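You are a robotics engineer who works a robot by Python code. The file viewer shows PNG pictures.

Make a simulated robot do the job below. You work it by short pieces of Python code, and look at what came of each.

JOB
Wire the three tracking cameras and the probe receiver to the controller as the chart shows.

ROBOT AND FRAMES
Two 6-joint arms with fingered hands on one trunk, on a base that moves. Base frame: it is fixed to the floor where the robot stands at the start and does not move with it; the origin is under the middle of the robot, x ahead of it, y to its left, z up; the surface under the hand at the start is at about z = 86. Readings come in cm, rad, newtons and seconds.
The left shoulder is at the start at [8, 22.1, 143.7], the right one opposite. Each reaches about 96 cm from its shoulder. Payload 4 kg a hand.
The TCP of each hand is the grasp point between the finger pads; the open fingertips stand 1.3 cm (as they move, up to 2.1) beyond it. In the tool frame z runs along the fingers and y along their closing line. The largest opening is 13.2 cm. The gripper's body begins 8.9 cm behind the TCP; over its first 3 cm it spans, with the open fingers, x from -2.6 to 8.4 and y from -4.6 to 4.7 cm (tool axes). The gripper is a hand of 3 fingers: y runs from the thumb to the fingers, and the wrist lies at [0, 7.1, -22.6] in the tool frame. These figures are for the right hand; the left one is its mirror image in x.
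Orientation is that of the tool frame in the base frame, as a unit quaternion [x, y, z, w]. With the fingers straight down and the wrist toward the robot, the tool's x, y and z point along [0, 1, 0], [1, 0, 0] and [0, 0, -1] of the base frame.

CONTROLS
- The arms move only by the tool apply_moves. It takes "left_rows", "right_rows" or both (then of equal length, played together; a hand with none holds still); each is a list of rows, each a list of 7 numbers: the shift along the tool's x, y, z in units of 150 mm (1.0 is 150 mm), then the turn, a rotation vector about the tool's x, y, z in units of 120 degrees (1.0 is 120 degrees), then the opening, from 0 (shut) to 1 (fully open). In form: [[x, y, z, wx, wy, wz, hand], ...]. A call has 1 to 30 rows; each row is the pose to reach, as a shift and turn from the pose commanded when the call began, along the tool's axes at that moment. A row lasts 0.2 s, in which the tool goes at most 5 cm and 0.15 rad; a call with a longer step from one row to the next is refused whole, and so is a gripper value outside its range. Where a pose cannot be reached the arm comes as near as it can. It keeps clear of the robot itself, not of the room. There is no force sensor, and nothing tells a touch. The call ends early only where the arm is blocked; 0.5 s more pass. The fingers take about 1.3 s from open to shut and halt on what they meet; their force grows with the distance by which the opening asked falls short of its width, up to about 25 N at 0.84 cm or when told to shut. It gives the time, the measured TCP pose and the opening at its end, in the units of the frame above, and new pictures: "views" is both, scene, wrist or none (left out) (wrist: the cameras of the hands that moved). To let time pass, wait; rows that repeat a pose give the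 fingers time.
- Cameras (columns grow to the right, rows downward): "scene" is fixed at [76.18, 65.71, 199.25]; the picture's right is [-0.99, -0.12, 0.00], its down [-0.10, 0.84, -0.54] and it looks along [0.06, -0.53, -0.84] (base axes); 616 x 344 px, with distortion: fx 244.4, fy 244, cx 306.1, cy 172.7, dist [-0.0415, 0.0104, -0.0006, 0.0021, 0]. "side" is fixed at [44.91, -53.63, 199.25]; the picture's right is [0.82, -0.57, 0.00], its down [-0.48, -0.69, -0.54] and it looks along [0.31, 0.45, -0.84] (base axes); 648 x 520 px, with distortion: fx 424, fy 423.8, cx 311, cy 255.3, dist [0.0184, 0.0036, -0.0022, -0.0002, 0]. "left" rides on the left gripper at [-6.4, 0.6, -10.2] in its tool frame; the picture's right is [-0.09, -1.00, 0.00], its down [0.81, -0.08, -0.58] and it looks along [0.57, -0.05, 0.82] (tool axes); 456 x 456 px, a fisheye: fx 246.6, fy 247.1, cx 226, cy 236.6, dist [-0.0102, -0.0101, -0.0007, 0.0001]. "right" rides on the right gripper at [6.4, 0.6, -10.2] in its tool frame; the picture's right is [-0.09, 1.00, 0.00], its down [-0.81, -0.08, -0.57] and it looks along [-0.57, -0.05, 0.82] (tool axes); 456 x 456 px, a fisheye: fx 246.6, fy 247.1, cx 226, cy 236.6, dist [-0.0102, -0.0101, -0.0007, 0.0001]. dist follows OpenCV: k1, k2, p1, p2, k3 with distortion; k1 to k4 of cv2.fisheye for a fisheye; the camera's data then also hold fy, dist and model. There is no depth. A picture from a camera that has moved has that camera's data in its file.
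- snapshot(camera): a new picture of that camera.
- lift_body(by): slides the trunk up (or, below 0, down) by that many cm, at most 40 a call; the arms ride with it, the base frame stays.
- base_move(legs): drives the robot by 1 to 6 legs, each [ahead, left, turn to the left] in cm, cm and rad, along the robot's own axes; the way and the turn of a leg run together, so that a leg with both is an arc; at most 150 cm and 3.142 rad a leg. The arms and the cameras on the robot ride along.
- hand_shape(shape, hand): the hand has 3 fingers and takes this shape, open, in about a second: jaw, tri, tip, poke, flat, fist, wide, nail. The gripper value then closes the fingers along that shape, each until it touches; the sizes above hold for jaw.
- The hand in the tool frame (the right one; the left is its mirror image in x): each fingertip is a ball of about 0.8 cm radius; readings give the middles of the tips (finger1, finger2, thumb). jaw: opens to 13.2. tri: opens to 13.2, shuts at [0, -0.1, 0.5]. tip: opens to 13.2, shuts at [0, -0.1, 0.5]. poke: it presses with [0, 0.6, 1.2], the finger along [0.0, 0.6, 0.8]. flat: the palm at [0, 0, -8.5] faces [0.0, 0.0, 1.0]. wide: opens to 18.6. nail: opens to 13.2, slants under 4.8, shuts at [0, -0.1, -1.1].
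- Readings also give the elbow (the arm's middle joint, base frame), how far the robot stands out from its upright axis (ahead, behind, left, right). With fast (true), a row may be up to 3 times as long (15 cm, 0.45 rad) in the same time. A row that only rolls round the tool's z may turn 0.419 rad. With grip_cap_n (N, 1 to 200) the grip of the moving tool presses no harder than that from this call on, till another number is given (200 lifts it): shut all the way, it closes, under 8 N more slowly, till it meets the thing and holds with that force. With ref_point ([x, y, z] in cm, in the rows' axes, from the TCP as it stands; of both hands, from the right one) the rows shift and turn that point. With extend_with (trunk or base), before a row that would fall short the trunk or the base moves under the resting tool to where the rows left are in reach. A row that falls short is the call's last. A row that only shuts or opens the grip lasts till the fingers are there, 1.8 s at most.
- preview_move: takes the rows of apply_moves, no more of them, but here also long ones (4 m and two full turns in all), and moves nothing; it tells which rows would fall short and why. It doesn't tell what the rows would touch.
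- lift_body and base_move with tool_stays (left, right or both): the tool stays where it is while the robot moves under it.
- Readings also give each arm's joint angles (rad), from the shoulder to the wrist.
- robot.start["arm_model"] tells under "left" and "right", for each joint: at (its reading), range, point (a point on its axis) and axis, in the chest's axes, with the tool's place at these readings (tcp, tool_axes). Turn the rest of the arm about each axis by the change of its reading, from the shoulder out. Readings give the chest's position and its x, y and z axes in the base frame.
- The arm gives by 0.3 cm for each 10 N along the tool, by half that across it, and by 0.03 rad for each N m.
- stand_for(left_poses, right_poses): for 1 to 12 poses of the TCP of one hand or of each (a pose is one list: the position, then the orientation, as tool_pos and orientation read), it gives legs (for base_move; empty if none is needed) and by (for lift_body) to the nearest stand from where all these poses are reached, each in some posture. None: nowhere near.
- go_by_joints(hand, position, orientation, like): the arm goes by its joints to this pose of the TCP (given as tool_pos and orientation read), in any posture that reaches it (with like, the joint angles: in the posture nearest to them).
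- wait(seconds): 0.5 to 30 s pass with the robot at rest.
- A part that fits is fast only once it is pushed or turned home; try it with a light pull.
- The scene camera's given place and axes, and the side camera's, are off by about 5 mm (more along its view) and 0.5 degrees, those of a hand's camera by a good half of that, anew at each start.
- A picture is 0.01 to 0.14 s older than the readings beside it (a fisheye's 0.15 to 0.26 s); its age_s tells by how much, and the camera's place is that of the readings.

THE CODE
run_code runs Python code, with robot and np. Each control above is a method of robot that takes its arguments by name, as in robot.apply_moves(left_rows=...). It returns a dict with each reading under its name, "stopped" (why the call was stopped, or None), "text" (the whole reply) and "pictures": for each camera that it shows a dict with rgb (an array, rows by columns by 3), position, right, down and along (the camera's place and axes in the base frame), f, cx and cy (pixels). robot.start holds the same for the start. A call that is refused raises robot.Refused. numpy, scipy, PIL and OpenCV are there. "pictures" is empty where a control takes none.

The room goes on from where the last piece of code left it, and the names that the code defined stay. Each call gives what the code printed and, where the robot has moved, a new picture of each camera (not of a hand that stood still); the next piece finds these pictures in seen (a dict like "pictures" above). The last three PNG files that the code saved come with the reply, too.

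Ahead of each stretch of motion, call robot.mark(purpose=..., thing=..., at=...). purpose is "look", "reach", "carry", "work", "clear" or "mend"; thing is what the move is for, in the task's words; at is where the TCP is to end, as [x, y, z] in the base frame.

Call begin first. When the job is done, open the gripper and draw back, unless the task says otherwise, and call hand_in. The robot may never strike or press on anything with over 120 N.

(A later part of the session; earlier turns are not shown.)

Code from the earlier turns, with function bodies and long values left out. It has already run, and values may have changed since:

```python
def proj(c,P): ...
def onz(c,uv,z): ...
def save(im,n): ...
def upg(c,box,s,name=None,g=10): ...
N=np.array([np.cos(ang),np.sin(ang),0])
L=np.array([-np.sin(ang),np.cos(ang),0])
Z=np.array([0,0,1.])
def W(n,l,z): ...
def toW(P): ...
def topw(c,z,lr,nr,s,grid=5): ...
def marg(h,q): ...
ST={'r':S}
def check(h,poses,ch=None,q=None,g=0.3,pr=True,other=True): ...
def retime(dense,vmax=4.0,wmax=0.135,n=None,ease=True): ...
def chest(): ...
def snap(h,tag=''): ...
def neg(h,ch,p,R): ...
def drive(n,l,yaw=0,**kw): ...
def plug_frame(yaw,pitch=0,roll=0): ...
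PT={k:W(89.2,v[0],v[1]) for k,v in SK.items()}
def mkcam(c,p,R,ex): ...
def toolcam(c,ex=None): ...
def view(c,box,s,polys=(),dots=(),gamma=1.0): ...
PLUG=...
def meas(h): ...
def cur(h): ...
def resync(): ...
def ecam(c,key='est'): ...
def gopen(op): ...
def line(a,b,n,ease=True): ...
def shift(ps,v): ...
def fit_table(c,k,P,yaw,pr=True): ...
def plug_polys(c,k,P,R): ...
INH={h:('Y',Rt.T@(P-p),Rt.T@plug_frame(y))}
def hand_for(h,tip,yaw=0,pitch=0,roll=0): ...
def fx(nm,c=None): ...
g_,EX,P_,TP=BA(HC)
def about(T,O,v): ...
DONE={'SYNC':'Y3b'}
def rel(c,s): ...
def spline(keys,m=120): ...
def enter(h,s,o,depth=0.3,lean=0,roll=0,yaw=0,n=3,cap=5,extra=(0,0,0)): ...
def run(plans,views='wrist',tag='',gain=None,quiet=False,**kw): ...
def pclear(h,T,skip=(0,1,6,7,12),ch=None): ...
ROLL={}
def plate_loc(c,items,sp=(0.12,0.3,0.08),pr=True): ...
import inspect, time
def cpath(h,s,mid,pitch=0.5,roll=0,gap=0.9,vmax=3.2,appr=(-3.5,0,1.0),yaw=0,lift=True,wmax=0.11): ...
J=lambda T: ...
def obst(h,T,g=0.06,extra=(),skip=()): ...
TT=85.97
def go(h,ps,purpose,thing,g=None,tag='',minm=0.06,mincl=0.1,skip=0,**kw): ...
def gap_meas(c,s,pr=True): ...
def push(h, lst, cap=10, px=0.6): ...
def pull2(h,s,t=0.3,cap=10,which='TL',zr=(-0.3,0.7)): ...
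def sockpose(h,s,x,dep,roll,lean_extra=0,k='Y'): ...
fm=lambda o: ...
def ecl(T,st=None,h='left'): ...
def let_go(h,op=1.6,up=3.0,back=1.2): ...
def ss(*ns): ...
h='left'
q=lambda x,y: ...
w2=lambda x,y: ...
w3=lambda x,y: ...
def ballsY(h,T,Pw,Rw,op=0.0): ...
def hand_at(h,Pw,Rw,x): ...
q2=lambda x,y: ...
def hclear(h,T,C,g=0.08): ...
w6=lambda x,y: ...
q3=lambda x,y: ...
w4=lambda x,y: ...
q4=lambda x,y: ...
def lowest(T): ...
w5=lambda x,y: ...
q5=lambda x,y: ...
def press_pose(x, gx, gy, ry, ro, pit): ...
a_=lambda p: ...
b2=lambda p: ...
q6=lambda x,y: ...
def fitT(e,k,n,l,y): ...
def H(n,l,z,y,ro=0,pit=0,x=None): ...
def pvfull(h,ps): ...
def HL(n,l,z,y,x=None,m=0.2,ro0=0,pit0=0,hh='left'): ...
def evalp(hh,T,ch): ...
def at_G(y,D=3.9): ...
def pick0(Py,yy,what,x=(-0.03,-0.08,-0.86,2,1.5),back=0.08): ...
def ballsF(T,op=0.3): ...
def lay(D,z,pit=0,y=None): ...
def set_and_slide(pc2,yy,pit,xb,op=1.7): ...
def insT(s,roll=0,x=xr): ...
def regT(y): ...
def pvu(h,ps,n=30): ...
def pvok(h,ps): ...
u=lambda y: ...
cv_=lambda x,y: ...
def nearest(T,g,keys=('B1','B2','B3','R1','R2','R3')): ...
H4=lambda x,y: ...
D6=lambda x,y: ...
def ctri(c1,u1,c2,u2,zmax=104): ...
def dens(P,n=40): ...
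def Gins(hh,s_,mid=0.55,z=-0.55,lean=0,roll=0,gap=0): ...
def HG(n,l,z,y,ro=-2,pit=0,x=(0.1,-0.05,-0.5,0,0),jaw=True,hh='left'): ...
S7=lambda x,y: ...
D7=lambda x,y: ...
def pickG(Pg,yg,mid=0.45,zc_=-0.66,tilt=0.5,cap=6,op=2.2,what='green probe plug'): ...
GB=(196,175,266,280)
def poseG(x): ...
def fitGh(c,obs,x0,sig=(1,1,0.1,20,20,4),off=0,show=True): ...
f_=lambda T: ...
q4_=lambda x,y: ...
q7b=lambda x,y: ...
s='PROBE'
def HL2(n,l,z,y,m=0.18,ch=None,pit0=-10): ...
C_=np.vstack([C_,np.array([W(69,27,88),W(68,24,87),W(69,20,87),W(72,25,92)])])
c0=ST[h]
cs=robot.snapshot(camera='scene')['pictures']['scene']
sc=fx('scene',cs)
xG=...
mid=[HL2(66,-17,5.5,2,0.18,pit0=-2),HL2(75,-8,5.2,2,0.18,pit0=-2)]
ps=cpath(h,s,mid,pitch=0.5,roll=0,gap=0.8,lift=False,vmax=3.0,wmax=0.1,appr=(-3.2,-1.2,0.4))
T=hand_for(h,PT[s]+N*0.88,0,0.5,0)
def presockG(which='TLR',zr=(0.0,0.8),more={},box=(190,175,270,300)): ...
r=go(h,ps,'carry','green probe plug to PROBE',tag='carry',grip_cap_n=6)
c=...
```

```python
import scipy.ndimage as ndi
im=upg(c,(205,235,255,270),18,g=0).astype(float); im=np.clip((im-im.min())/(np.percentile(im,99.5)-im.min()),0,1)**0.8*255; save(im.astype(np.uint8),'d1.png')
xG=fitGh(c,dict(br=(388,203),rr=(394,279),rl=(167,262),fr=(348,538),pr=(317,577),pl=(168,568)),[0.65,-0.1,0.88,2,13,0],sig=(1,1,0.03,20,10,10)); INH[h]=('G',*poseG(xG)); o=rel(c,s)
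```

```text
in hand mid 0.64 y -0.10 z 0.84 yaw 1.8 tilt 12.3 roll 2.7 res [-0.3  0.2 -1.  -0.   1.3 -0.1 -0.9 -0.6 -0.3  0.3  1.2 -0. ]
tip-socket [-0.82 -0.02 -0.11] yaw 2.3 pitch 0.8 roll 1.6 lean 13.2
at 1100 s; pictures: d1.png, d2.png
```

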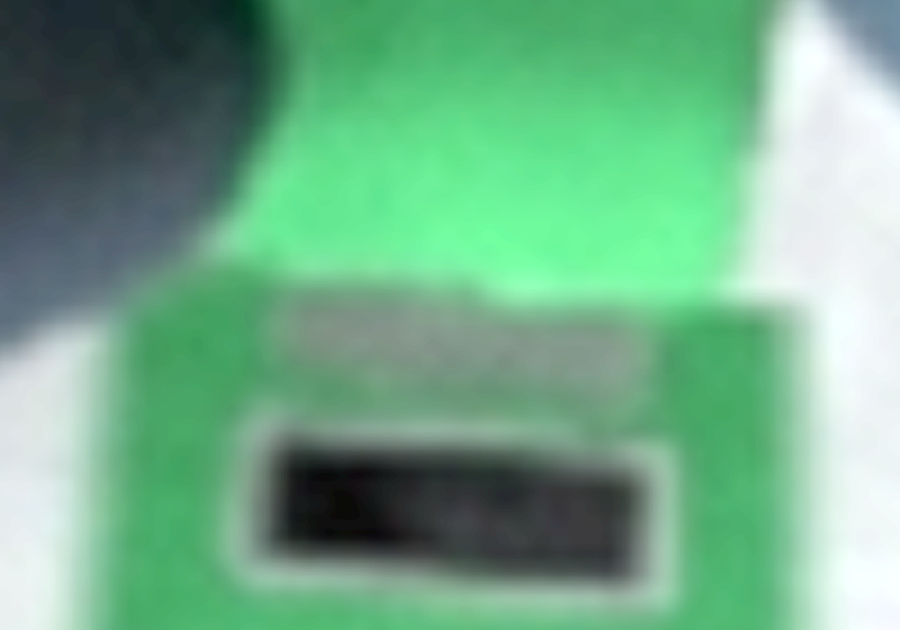

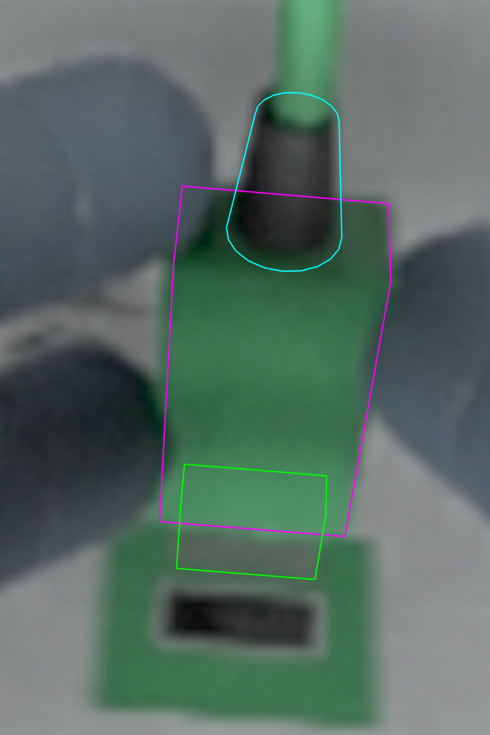

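```python
c0=ST[h]; c=enter(h,s,o,depth=0.22,lean=0.2,yaw=-1.8,roll=-1.0,cap=7,extra=(0,0.01,0.08))
def idealG(c,gap,box=GB,sc=7):
    e=ecam(c,'loc'); P=PT[s]-N*(gap+PLUG['G']['Lb']/2); return view(c,box,sc,gamma=0.55,polys=plug_polys(e,'G',P,plug_frame(0))[:2])
def stateG(c,gap=None,which='TLR',zr=(0.3,0.8)):
    plate_loc(c,{s:dict(which=which,zr=zr)}); g=gap_meas(c,s); o=rel(c,s); print(obst(h,c['loc'],g=0.1))
    save(np.hstack([view(c0,GB,7,gamma=0.55),view(c,GB,7,gamma=0.55),idealG(c,gap if gap is not None else PLUG['G']['pin']-o[0])]),'d1.png'); return o
o=stateG(c)
```

```text
clear (1.3, 2, 26, 0.46)
left W [86.24  6.46 90.54] err [-0.27  0.14 -0.19] [0.2 0.1 0.3] open 1.24 [[-1.18, 1.19, 0.49], [1.25, 1.32, 0.52], [0.0, -1.49, 0.48]] t 1100.9
loc-cmd [-0.27 -0.13 -0.28] loc-meas [ 0.   -0.27 -0.09] res {'T': 0.0, 'L': 0.01, 'R': 0.01}
PROBE plate edge 1.02 (1.00) body 0.10 slope 0.77 -> gap 0.40
tip-socket [ 0.06  0.07 -0.05] yaw 0.8 pitch 1.0 roll 0.9 lean 13.3
{'tip': 0.94, 'face': 1.38, 'lens': 8.87, 'COUT': 2.0}
at 1101 s; pictures: scene, left, side, d1.png
```

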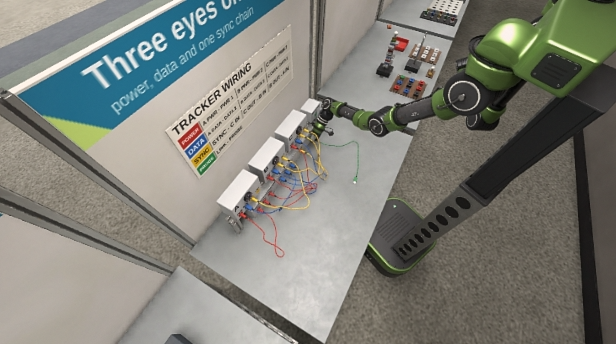

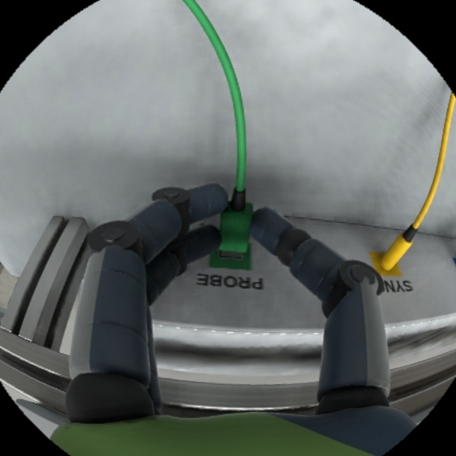

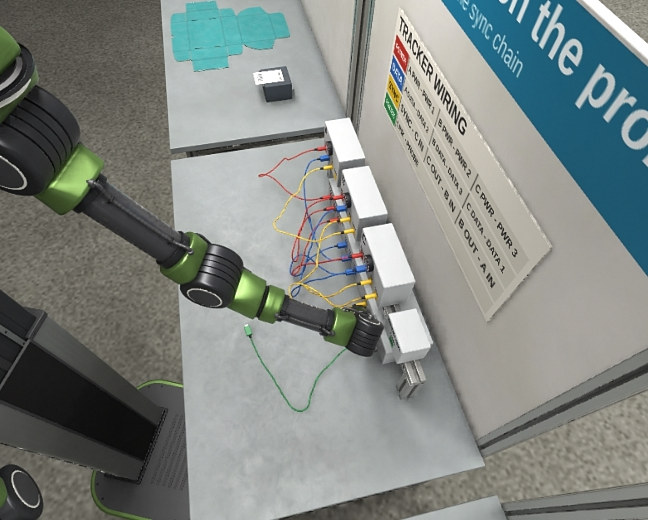

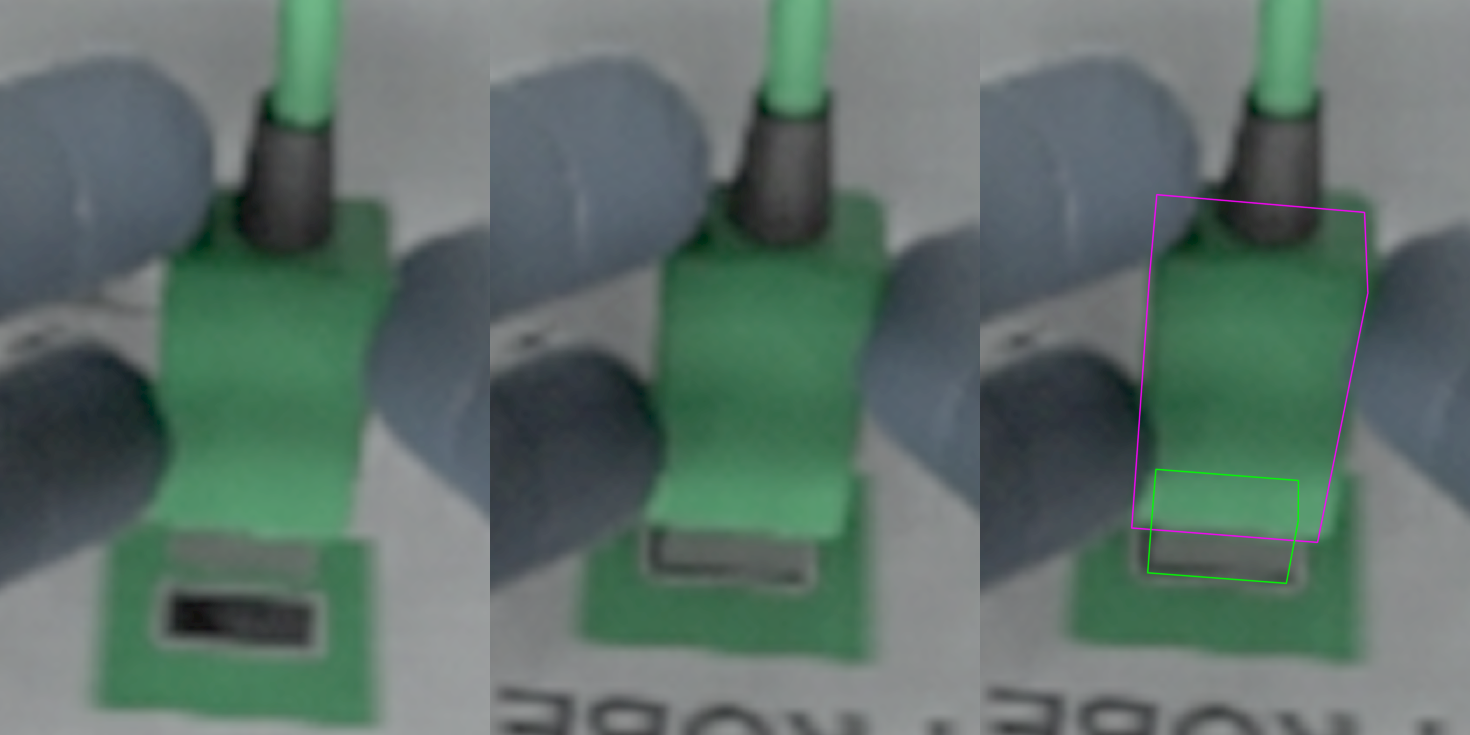

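```python
def pushG(lst,cap=8,px=0.9):
    T0=cur(h); ps=[]
    for dv,lean,n in lst:
        Pv=T0[0]+T0[1]@np.array([px,0,0.5]); T1=shift(about(T0,Pv,T0[1][:,1]*lean),W(*dv)); ps+=line(T0,T1,n,False); T0=T1
    r=run({h:(ps,0)},tag='ins',grip_cap_n=cap); return ST[h]
robot.mark(purpose='work',thing='green probe plug into PROBE',at=(cur(h)[0]+W(0.9,-0.12,0.1)).tolist())
c0=ST[h]; c=pushG([((-0.22,-0.12,0.09),0,2),((0.36,0,0),0,2)],cap=7); o=stateG(c)
```

```text
left W [86.38  6.24 90.64] err [-0.27  0.03 -0.18] [-0.1  0.1 -0.1] open 1.33 [[-1.19, 1.3, 0.45], [1.24, 1.3, 0.41], [0.0, -1.49, 0.48]] t 1102.3
loc-cmd [-0.26 -0.15 -0.24] loc-meas [ 0.01 -0.18 -0.06] res {'T': -0.0, 'L': 0.01, 'R': 0.01}
PROBE plate edge 0.99 (1.00) body 0.12 slope 0.79 -> gap 0.32
tip-socket [ 0.2  -0.09  0.08] yaw 0.4 pitch 0.9 roll 0.6 lean 13.3
{'tip': 0.81, 'face': 1.24, 'lens': 8.8, 'COUT': 1.92}
at 1102 s; pictures: scene, side, d1.png
```

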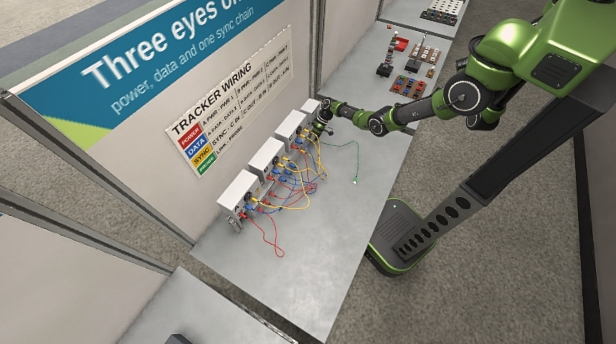

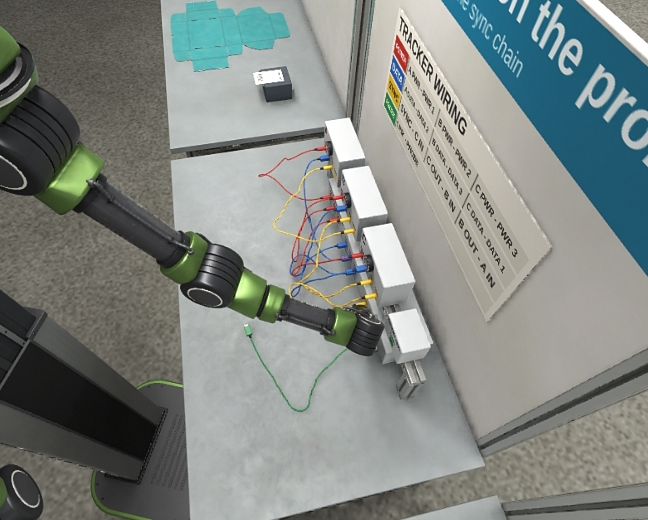

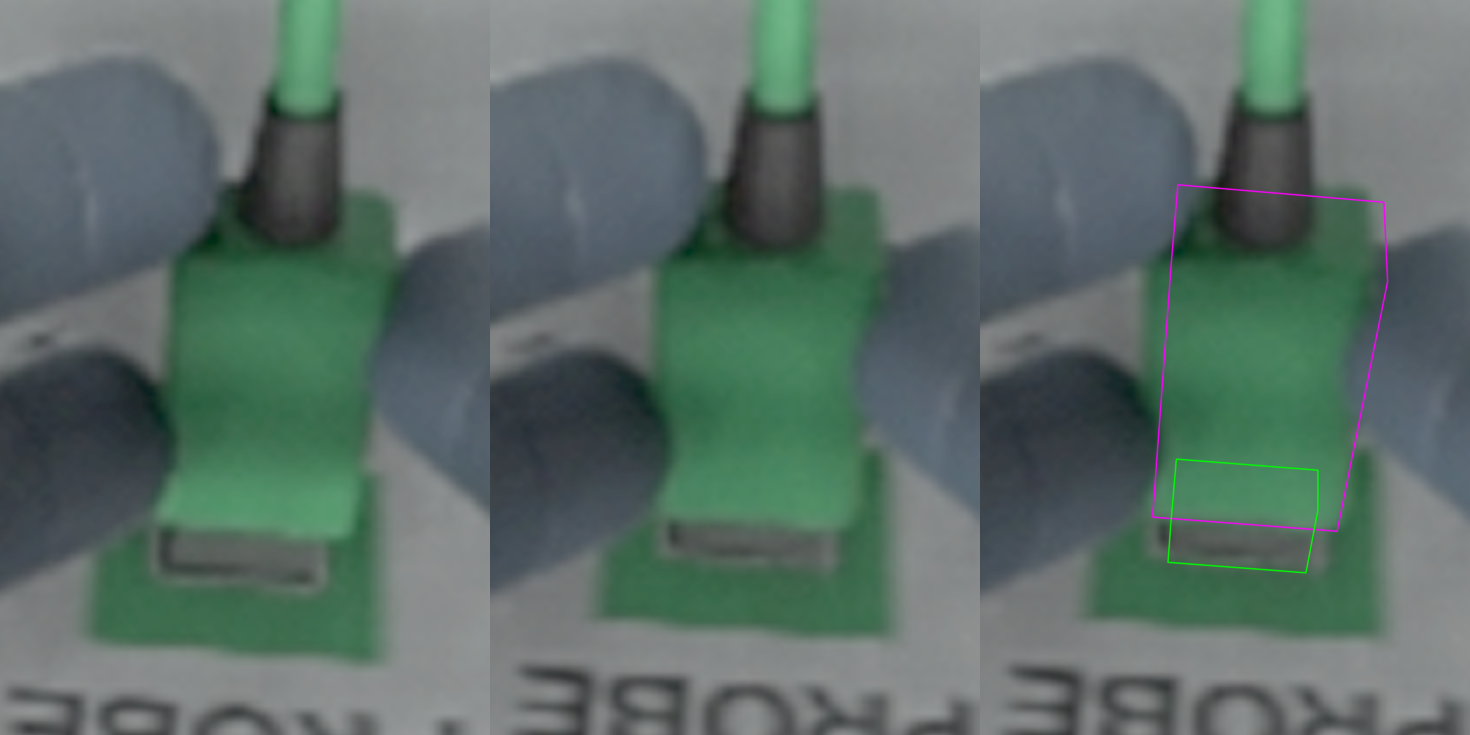

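```python
c0=ST[h]; c=pushG([((0.18,0.09,0.0),0.1,2),((0.35,0.02,0.02),0.3,3)],cap=9); o=stateG(c,zr=(0.45,0.85))
```

```text
left W [86.54  6.31 90.73] err [-0.63 -0.01 -0.1 ] [-0.1  0.7 -0.2] open 1.31 [[-1.19, 1.3, 0.45], [1.17, 1.3, 0.49], [0.0, -1.49, 0.48]] t 1103.5
loc-cmd [-0.67 -0.23 -0.21] loc-meas [-0.03 -0.23 -0.11] res {'T': 0.0, 'L': 0.01, 'R': 0.01}
PROBE plate edge 1.02 (1.00) body 0.03 slope 0.80 -> gap 0.47
tip-socket [ 0.32 -0.07  0.12] yaw 0.3 pitch 0.8 roll 0.6 lean 13.2
{'tip': 0.69, 'face': 1.12, 'lens': 8.7, 'COUT': 1.8}
at 1104 s; pictures: scene, side, d1.png
```

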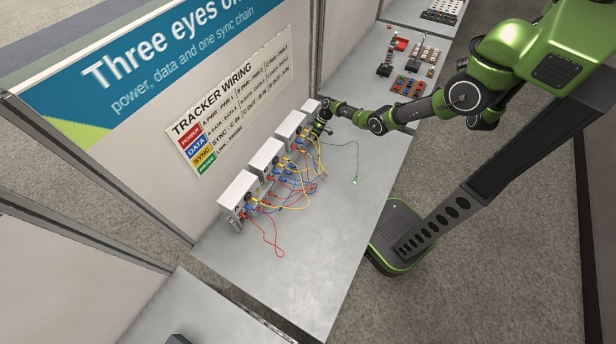

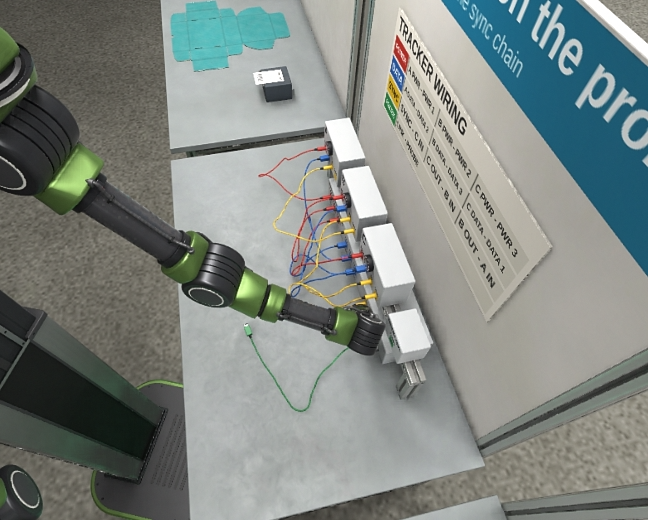

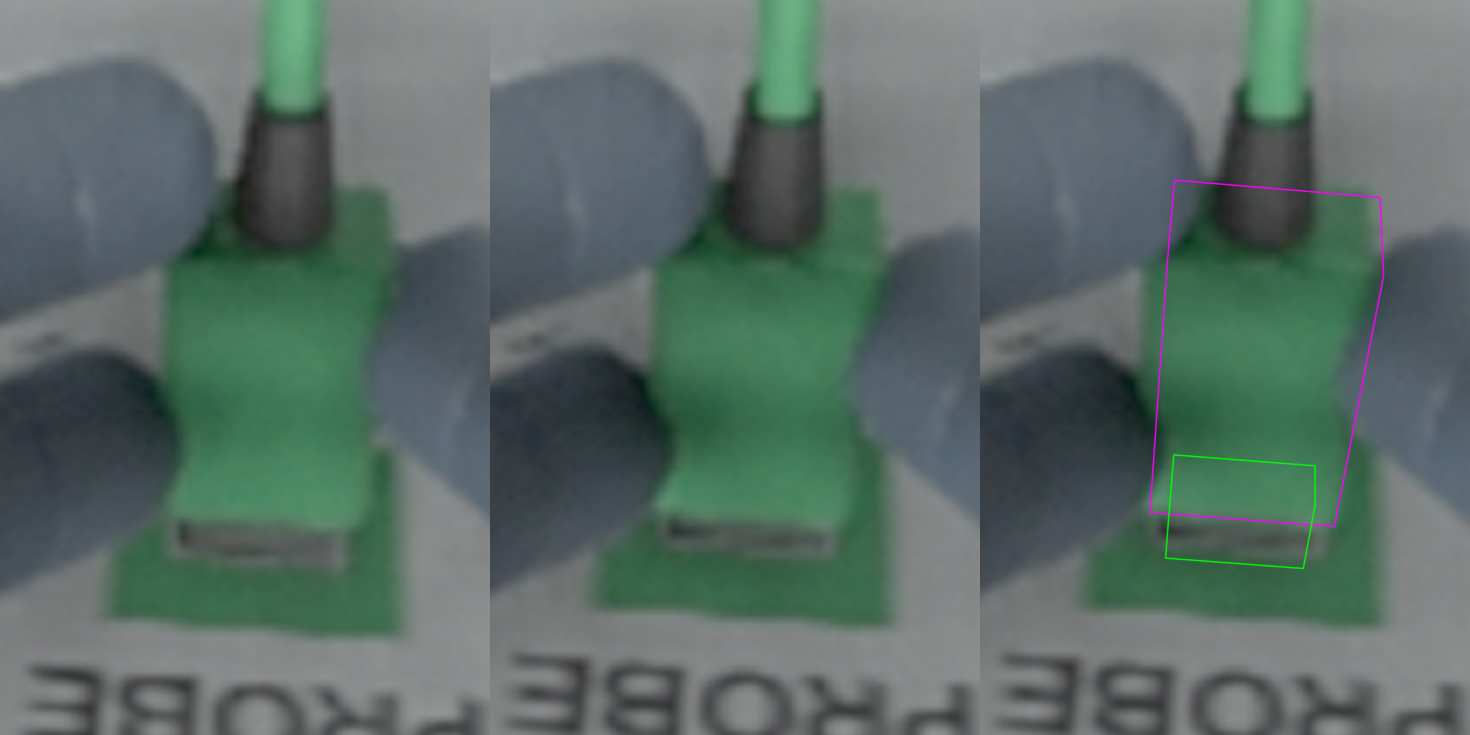

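```python
c0=ST[h]; c=pushG([((0.33,0.06,-0.05),0.3,4)],cap=11); o=stateG(c,zr=(0.55,0.85))
```

```text
left W [87.12  6.36 90.65] err [-0.38 -0.01 -0.13] [0.1 0.3 0.2] open 1.35 [[-1.19, 1.3, 0.45], [1.2, 1.31, 0.51], [0.03, -1.46, 0.28]] t 1104.7
loc-cmd [-0.61 -0.31 -0.19] loc-meas [-0.23 -0.29 -0.07] res {'T': -0.0, 'L': -0.04, 'R': -0.04}
PROBE plate edge 1.01 (1.00) body 0.29 slope 0.81 -> gap 0.13
tip-socket [ 0.72 -0.06  0.11] yaw 0.7 pitch 1.5 roll 0.7 lean 13.8
{'tip': 0.29, 'face': 0.74, 'lens': 8.69, 'COUT': 1.75}
at 1105 s; pictures: scene, left, side, d1.png
```

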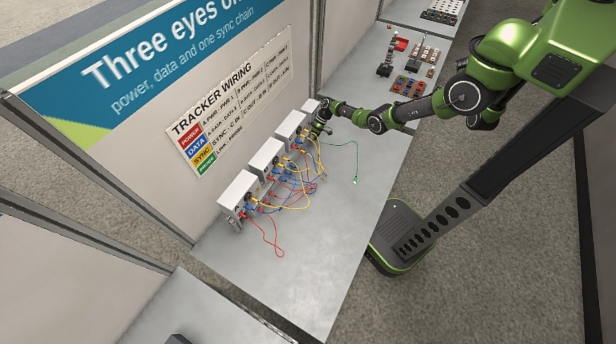

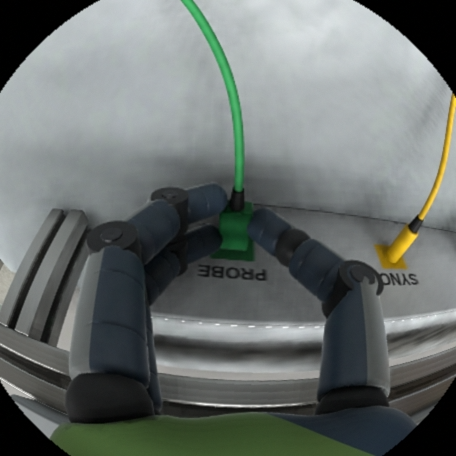

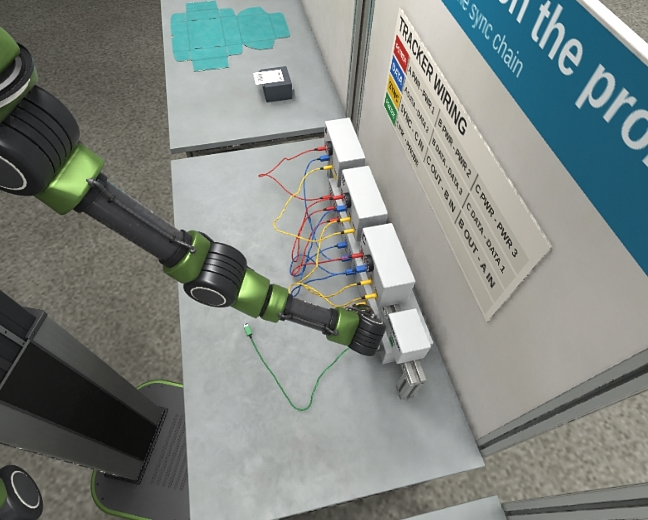

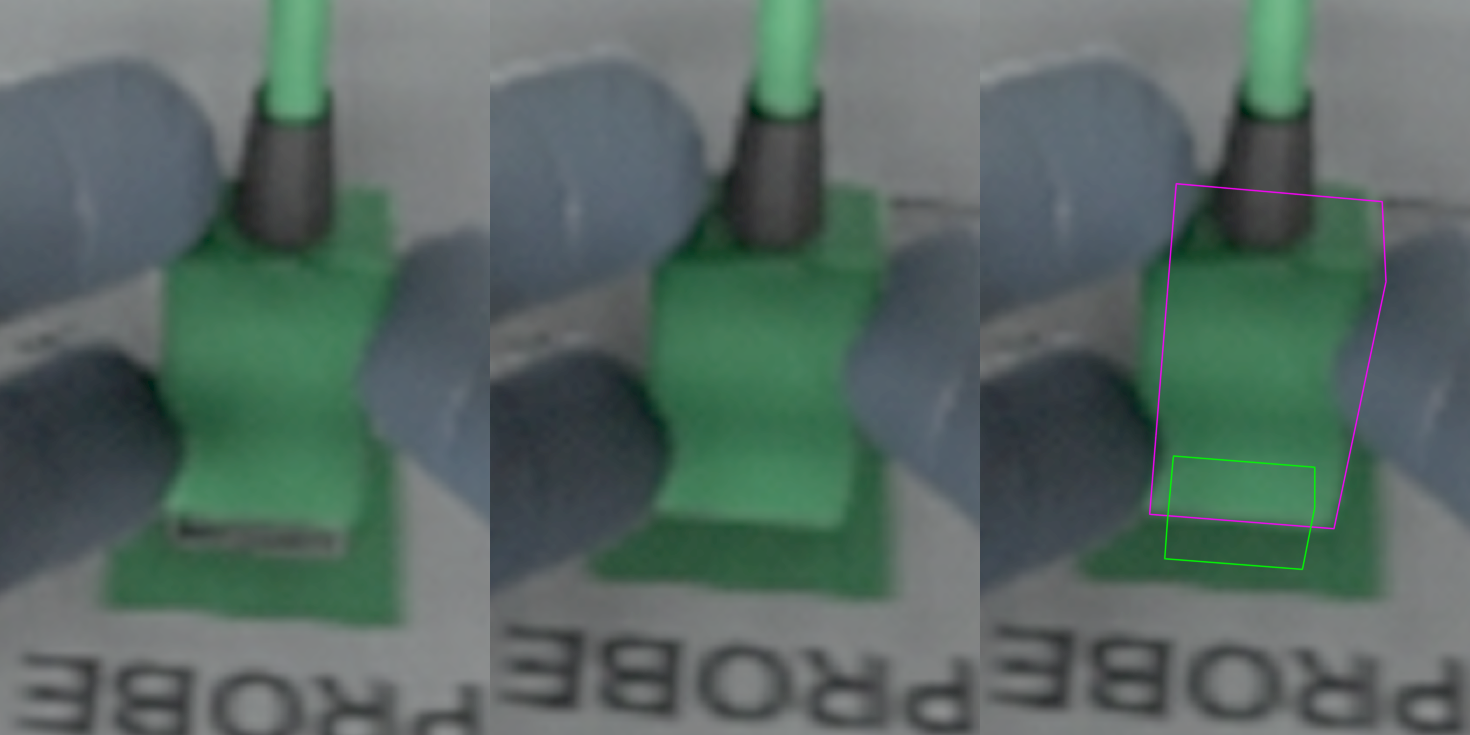

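```python
c0=ST[h]; c=pushG([((0.33,0.03,-0.02),0.3,4)],cap=11); o=stateG(c,which='TL',zr=(0.45,0.85))
```

```text
left W [87.16  6.41 90.61] err [-0.67  0.01 -0.14] [ 0.1  0.7 -0. ] open 1.36 [[-1.19, 1.3, 0.45], [1.2, 1.31, 0.51], [0.03, -1.46, 0.28]] t 1105.7
loc-cmd [-0.71 -0.27 -0.21] loc-meas [-0.03 -0.28 -0.07] res {'T': -0.0, 'L': 0.0}
PROBE plate edge 1.00 (1.00) body 0.42 slope 0.83 -> gap -0.05
tip-socket [ 0.94 -0.01  0.07] yaw 0.5 pitch 1.4 roll 0.7 lean 13.8
{'tip': 0.07, 'face': 0.52, 'lens': 8.58, 'COUT': 1.59}
at 1106 s; pictures: scene, side, d1.png
```

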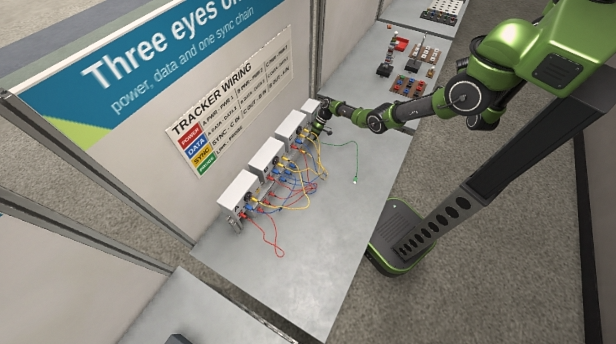

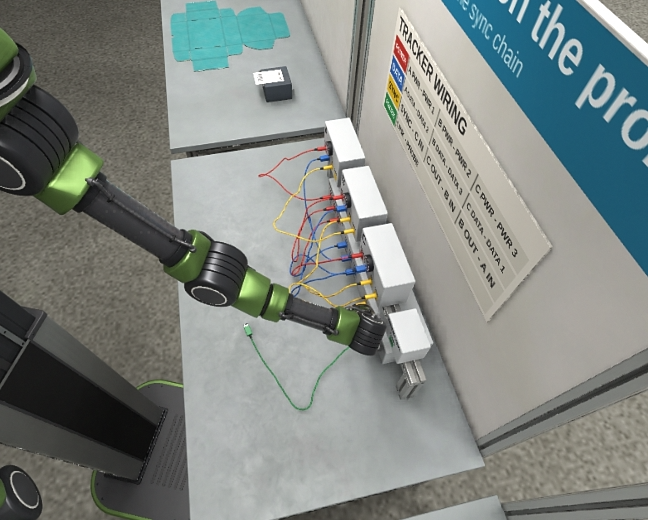

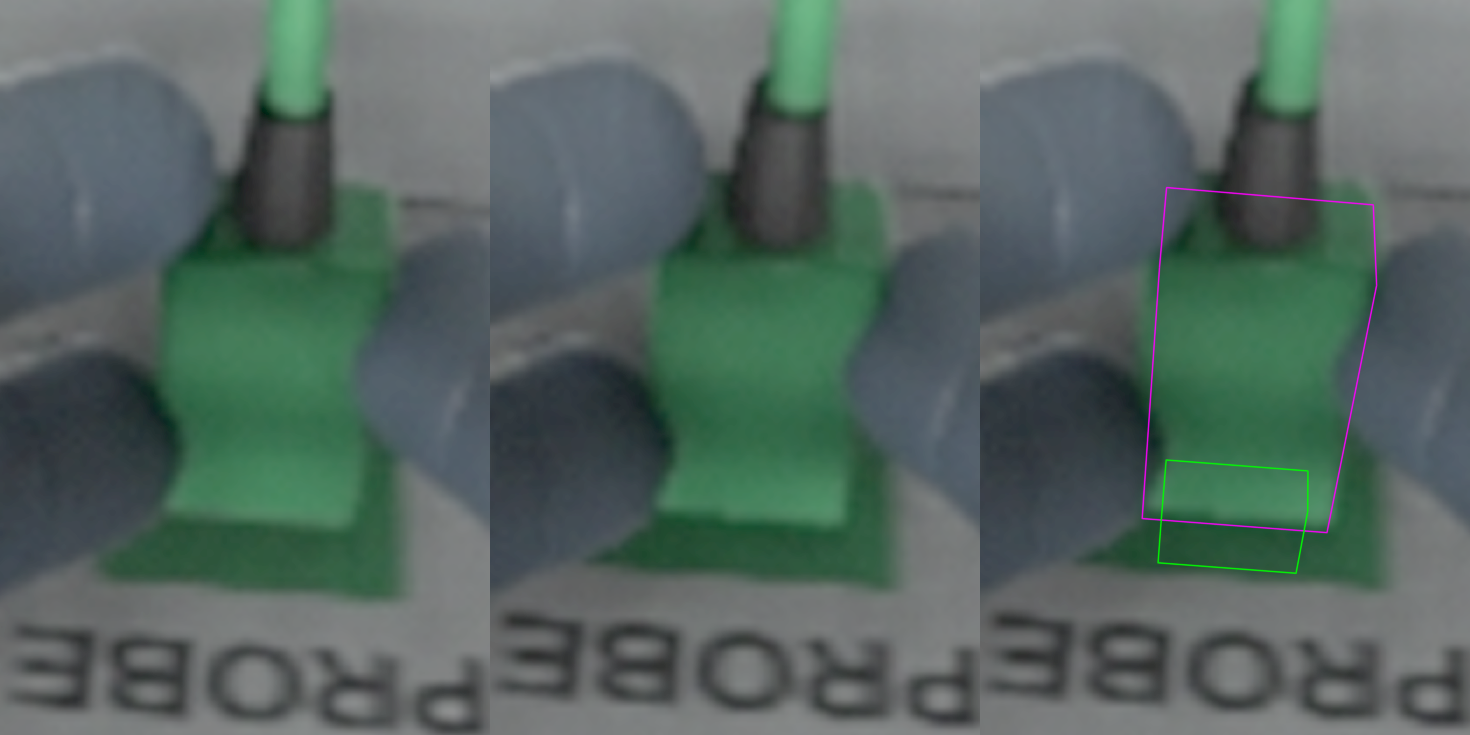

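```python
c0=ST[h]; err=toW(c0['meas'][0]-cur(h)[0]); dv=(err[0]-0.42,0,-0.1)
robot.mark(purpose='work',thing='check green probe plug in PROBE with a light pull',at=(cur(h)[0]+W(*dv)).tolist())
c=pushG([(dv,0,4)],cap=11); o=stateG(c,gap=0,which='TL',zr=(0.45,0.85))
```

```text
left W [86.97  6.43 90.67] err [0.24 0.02 0.02] [-0.   0.1  0. ] open 1.36 [[-1.12, 1.16, 0.52], [1.2, 1.31, 0.51], [0.03, -1.46, 0.28]] t 1107.0
loc-cmd [ 0.22 -0.23 -0.05] loc-meas [-0.01 -0.25 -0.06] res {'T': -0.0, 'L': 0.0}
PROBE plate edge 1.01 (1.00) body 0.40 slope 0.81 -> gap -0.00
tip-socket [0.79 0.04 0.16] yaw 0.5 pitch 2.0 roll 0.6 lean 14.3
{'tip': 0.23, 'face': 0.7, 'lens': 8.6, 'COUT': 1.65}
at 1107 s; pictures: scene, side, d1.png
```

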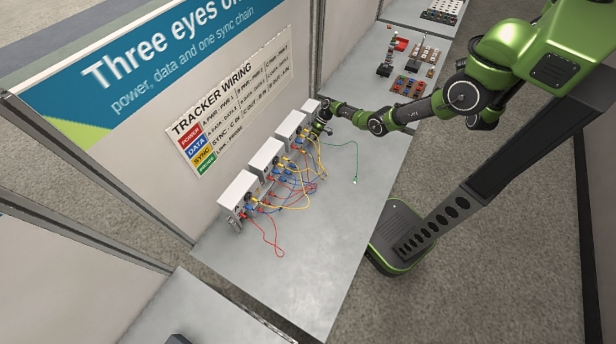

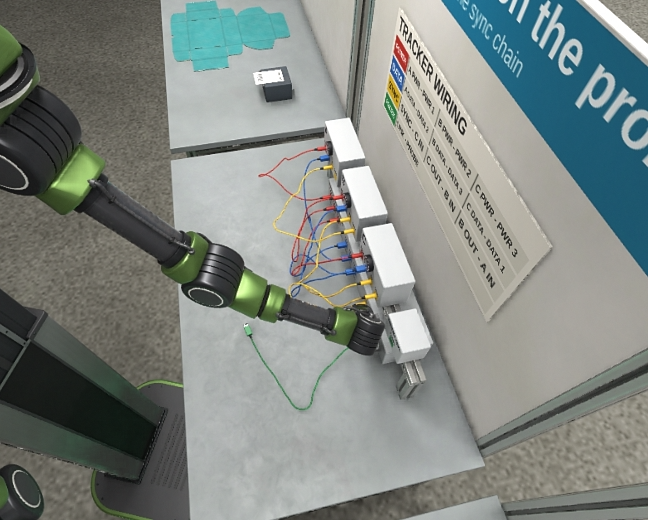

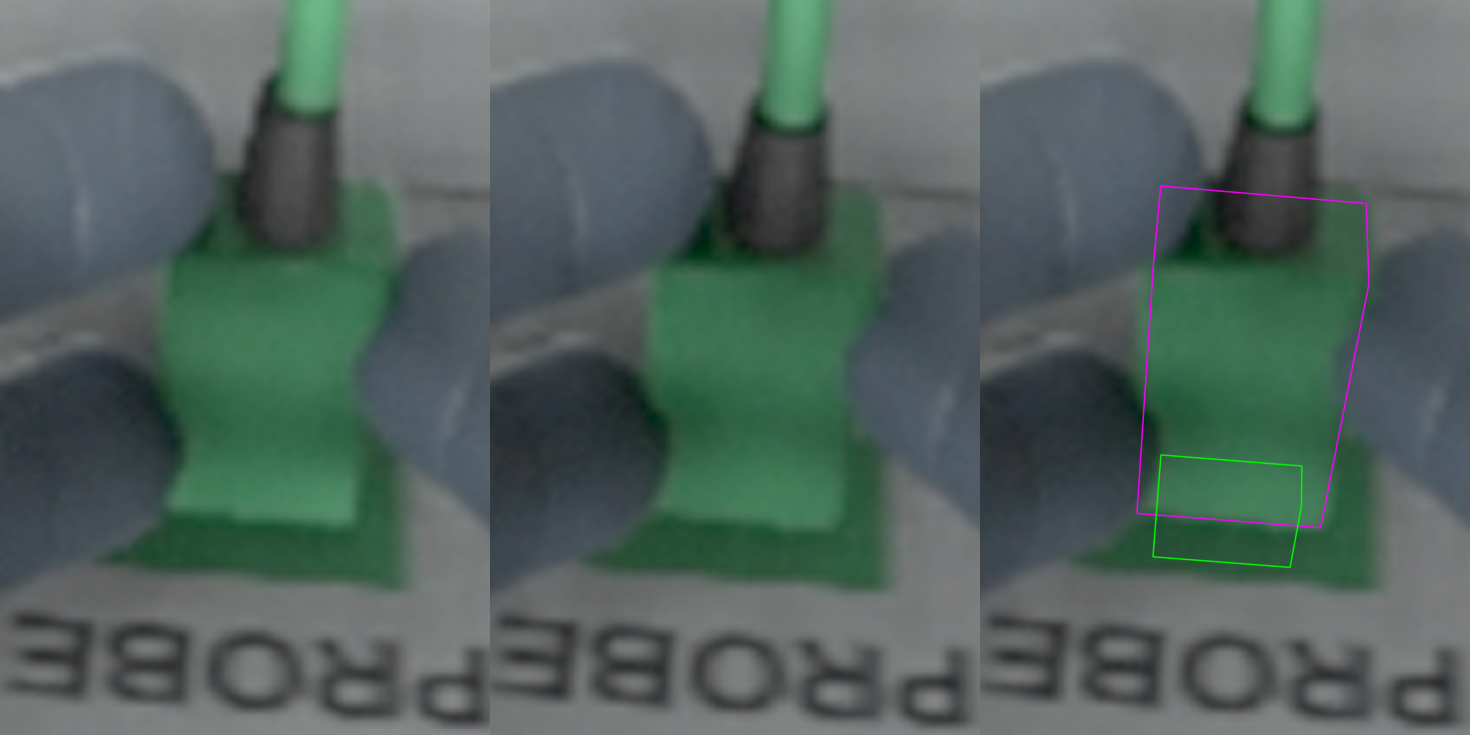

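```python
DONE[s]='Gb'
cs=robot.snapshot(camera='scene')['pictures']['scene']; cd_=robot.snapshot(camera='side')['pictures']['side']; sc=fx('scene',cs); sd=fx('side',cd_); sd['name']='side'; sc['name']='scene'
Pa,ya=fit_table(sd,'G',onz(sd,np.array([248,330.]),TT+0.41),130); print(toW(Pa),ya); Pa2,ya2=fit_table(sc,'G',Pa,ya); print(toW(Pa2),ya2)
save(topw(sd,TT+0.2,(30,-20),(92,45),16),'d1.png')
pa=toW(Pa)[:2]; print([(dy,f_(HG(*pa,0.41,ya+dy,ro=-2)),f_(HG(*pa,2.1,ya+dy,ro=-8))) for dy in (0,5,10)])
for mid_ in (0.5,0.65):
  for lean in (2,5,8,11):
    T=hand_at(h,PT['LINK']-N*1.37,plug_frame(0,0,0),[mid_,-0.1,1.05,1,lean]); print(mid_,lean,obst(h,T,g=0.1),pclear(h,T),evalp(h,T,chest()))
```

```text
plug moved by [-0.06 -0.07] yaw 106.0 rms 0.123 238
[55.1070869 17.703486  86.38     ] 106.04542366149056
plug moved by [ 0.27 -1.07] yaw 107.6 rms 0.251 141
[55.37568515 16.63833286 86.38      ] 107.6389510608936
[(0, (-0.01, 1.61), (0.04, 1.74)), (5, (0.0, 1.61), (0.06, 1.74)), (10, (0.02, 1.62), (0.08, 1.74))]
0.5 2 {'tip': -0.05, 'face': -0.07, 'lens': 12.44, '': 9.0} (-0.1, 2, 2, 0.19) (0.18546576228351475, 55.246198582049125)
0.5 5 {'tip': -0.02, 'face': 0.11, 'lens': 12.46, '': 9.0} (0.1, 2, 2, 0.19) (0.1911428446011736, 54.04594797369191)
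0.5 8 {'tip': 0.01, 'face': 0.26, 'lens': 12.49, '': 9.0} (0.3, 2, 2, 0.2) (0.2015603135623545, 52.906988305643154)
0.5 11 {'tip': 0.05, 'face': 0.4, 'lens': 12.53, '': 9.0} (0.6, 2, 2, 0.22) (0.2156437722705391, 51.815539120942326)
0.65 2 {'tip': 0.1, 'face': 0.08, 'lens': 12.45, '': 9.0} (0.0, 2, 2, 0.18) (0.1812869706201572, 55.09529125600477)
0.65 5 {'tip': 0.13, 'face': 0.26, 'lens': 12.47, '': 9.0} (0.3, 2, 2, 0.19) (0.1876578309637451, 53.90351565245286)
0.65 8 {'tip': 0.16, 'face': 0.4, 'lens': 12.51, '': 9.0} (0.5, 2, 2, 0.2) (0.19861801402397816, 52.770824141309454)
0.65 11 {'tip': 0.19, 'face': 0.55, 'lens': 12.55, '': 9.0} (0.7, 2, 2, 0.21) (0.21315091533007546, 51.684444122555725)
at 1107 s; pictures: d1.png
```

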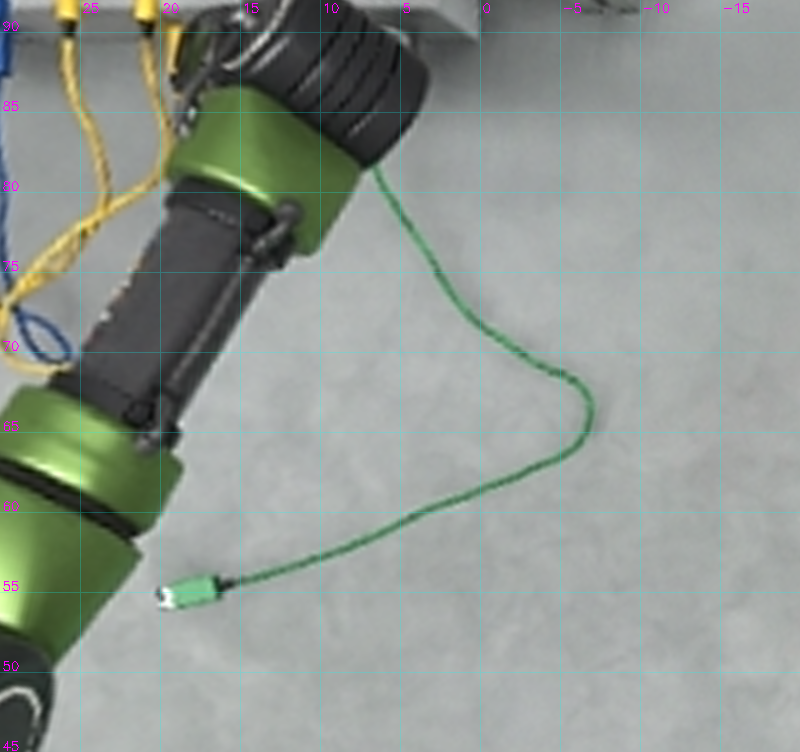

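```python
pre=let_go(h,op=2.15)
xJ=(0.55,-0.1,-0.66,1,2)
def HGL(n,l,z,y,m=0.17,pit0=0):
    best=None
    for ro in np.arange(-36,25,4):
        for pit in np.arange(-12,25,4):
            cost=ro**2+(pit-pit0)**2
            if best and cost>=best[0]: continue
            T=HG(n,l,z,y,ro,pit,x=xJ); q_=neg(h,chest(),*T)
            if q_ is None or marg(h,q_)<m: continue
            best=(cost,T,ro,pit)
    print((n,l,z,y),best[2:],evalp(h,best[1],chest())); return best[1]
keys=[HGL(77,7,7.5,8,pit0=8),HGL(66,10,6,50),HGL(58.5,14.5,4,95,0.15),HG(55.2,17.3,2.1,128,-8,x=xJ)]
ps=pre+retime(spline([pre[-1]]+keys),3.6,0.13)
print([hclear(h,p,C_,g=0.22) for p in ps[::2]],[round(min(lowest(p).values()),1) for p in ps[::3]],f_(keys[-1]),f_(HG(55.2,17.3,0.41,128,-2.5,x=xJ)))
r=go(h,ps,'reach','green probe plug (free end)',g=gopen(3.0),tag='pre',mincl=0.0)
if r:
    c=ST[h]; e=mkcam(c,*c['meas'],EX[h]); Pg,yg=fitT(e,'G',55.2,17.3,106)
    save(view(c,(176,150,286,285),6,gamma=0.6,polys=plug_polys(e,'G',Pg,plug_frame(yg))),'d1.png')
```

```text
left W [87.15  6.48 90.62] err [ 0.2   0.08 -0.03] [-0.   0.1  0.2] open 1.87  t 1107.7
(77, 7, 7.5, 8) (np.int64(0), np.int64(8)) (0.20376460200990687, 42.70115602339655)
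(66, 10, 6, 50) (np.int64(-24), np.int64(0)) (0.17574437697938983, 31.41206044320266)
(58.5, 14.5, 4, 95) (np.int64(-20), np.int64(0)) (0.1601714544623385, 27.32748910849057)
[9.0, 9.1, 9.1, 10.2, 10.8, 10.0, 10.2, 10.3, 9.6, 9.5, 10.0, 10.2, 10.4] [3.6, 6.2, 6.8, 6.0, 5.0, 4.1, 3.2, 2.2, 1.5] (0.13, 1.72) (0.09, 1.61)
left {'n': 25, 'marg': np.float64(0.13), 'at': 23, 'jstep': np.float64(0.14), 'clear': (0.5, 0, 0), 'cat': 0, 'other': np.float64(28.5), 'qend': [0.32, -0.27, 1.72, 0.37, -1.88, 0.8]}
preview: every row is in reach
left W [55.48 16.85 88.92] err [-0.05  0.04 -0.07] [-0.1  0.1  0.1] open 3.18  t 1113.4
plug moved by [-0.15  0.69] yaw 101.5 rms 0.2 1146
G [55.05 17.99 86.38] 101.5
at 1113 s; pictures: scene, left, side, d1.png
```

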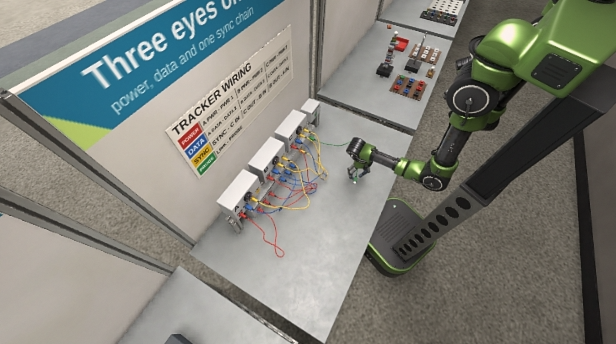

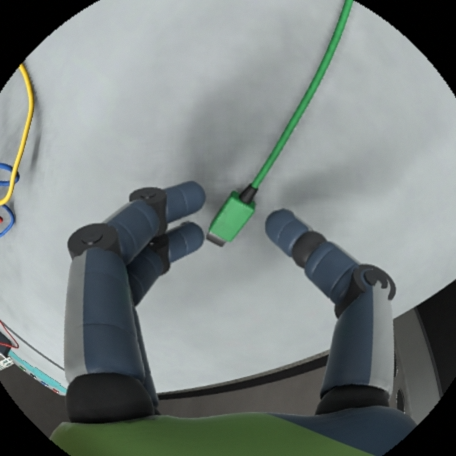

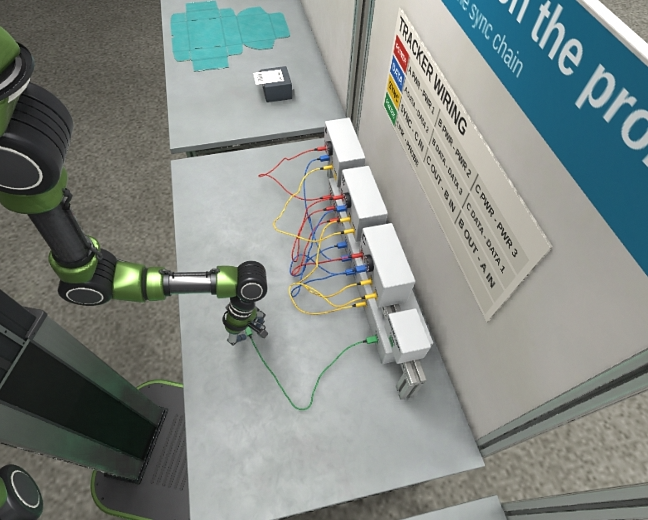

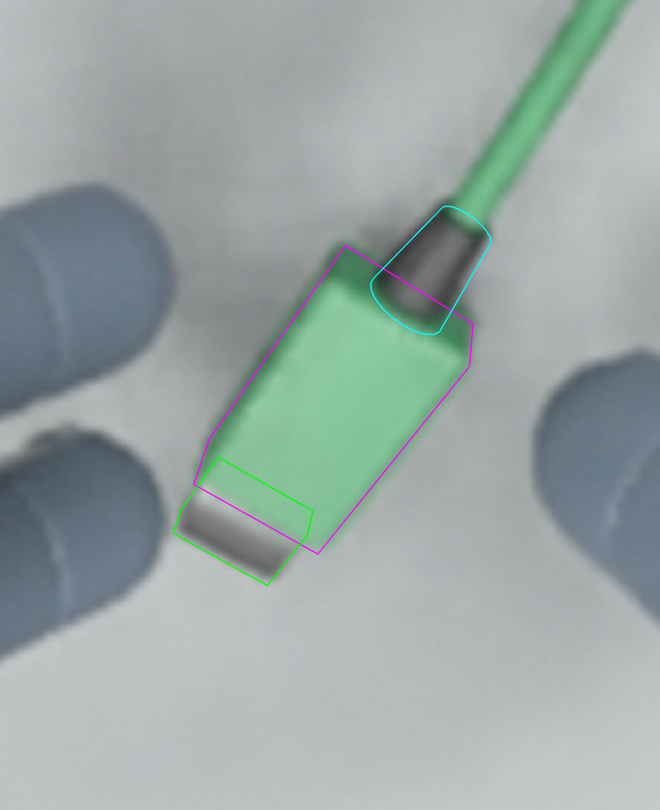

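```python
yh=122
T=J(hand_at(h,Pg,plug_frame(yh,0,-2.5),[0.6,-0.1,-0.68,0,2])); dv=(cur(h)[0]-c['meas'][0])*0.7; dv[2]=0; T=shift(T,dv); print(f_(T),lowest(T))
ps=line(cur(h),T,4); assert 'every row' in pvok(h,ps)
robot.mark(purpose='reach',thing='green probe plug (free end)',at=T[0].tolist())
r=run({h:(ps,gopen(2.8))},tag='down',grip_cap_n=5,gain=0); cd=ST[h]; e=mkcam(cd,*cd['meas'],EX[h]); Pg2,yg2=fitT(e,'G',*toW(Pg)[:2],yg)
print('in hand',(cd['meas'][1].T@(Pg2-cd['meas'][0])).round(2))
save(view(cd,(186,175,276,280),7,gamma=0.6,polys=plug_polys(e,'G',Pg2,plug_frame(yg2))),'d1.png')
```

```text
(0.05, 1.6) {'f1': 0.11, 'f2': 0.03, 'th': -0.11, 'body': 9.39}
preview: every row is in reach
left W [55.47 17.32 87.55] err [ 0.02 -0.15  0.27] [-0.1 -0.  -0. ] open 2.96  t 1114.5
plug moved by [-0.04 -0.06] yaw 100.8 rms 0.212 1265
G [55.   17.92 86.38] 100.8
in hand [ 0.73 -0.13  1.2 ]
at 1115 s; pictures: scene, left, side, d1.png
```

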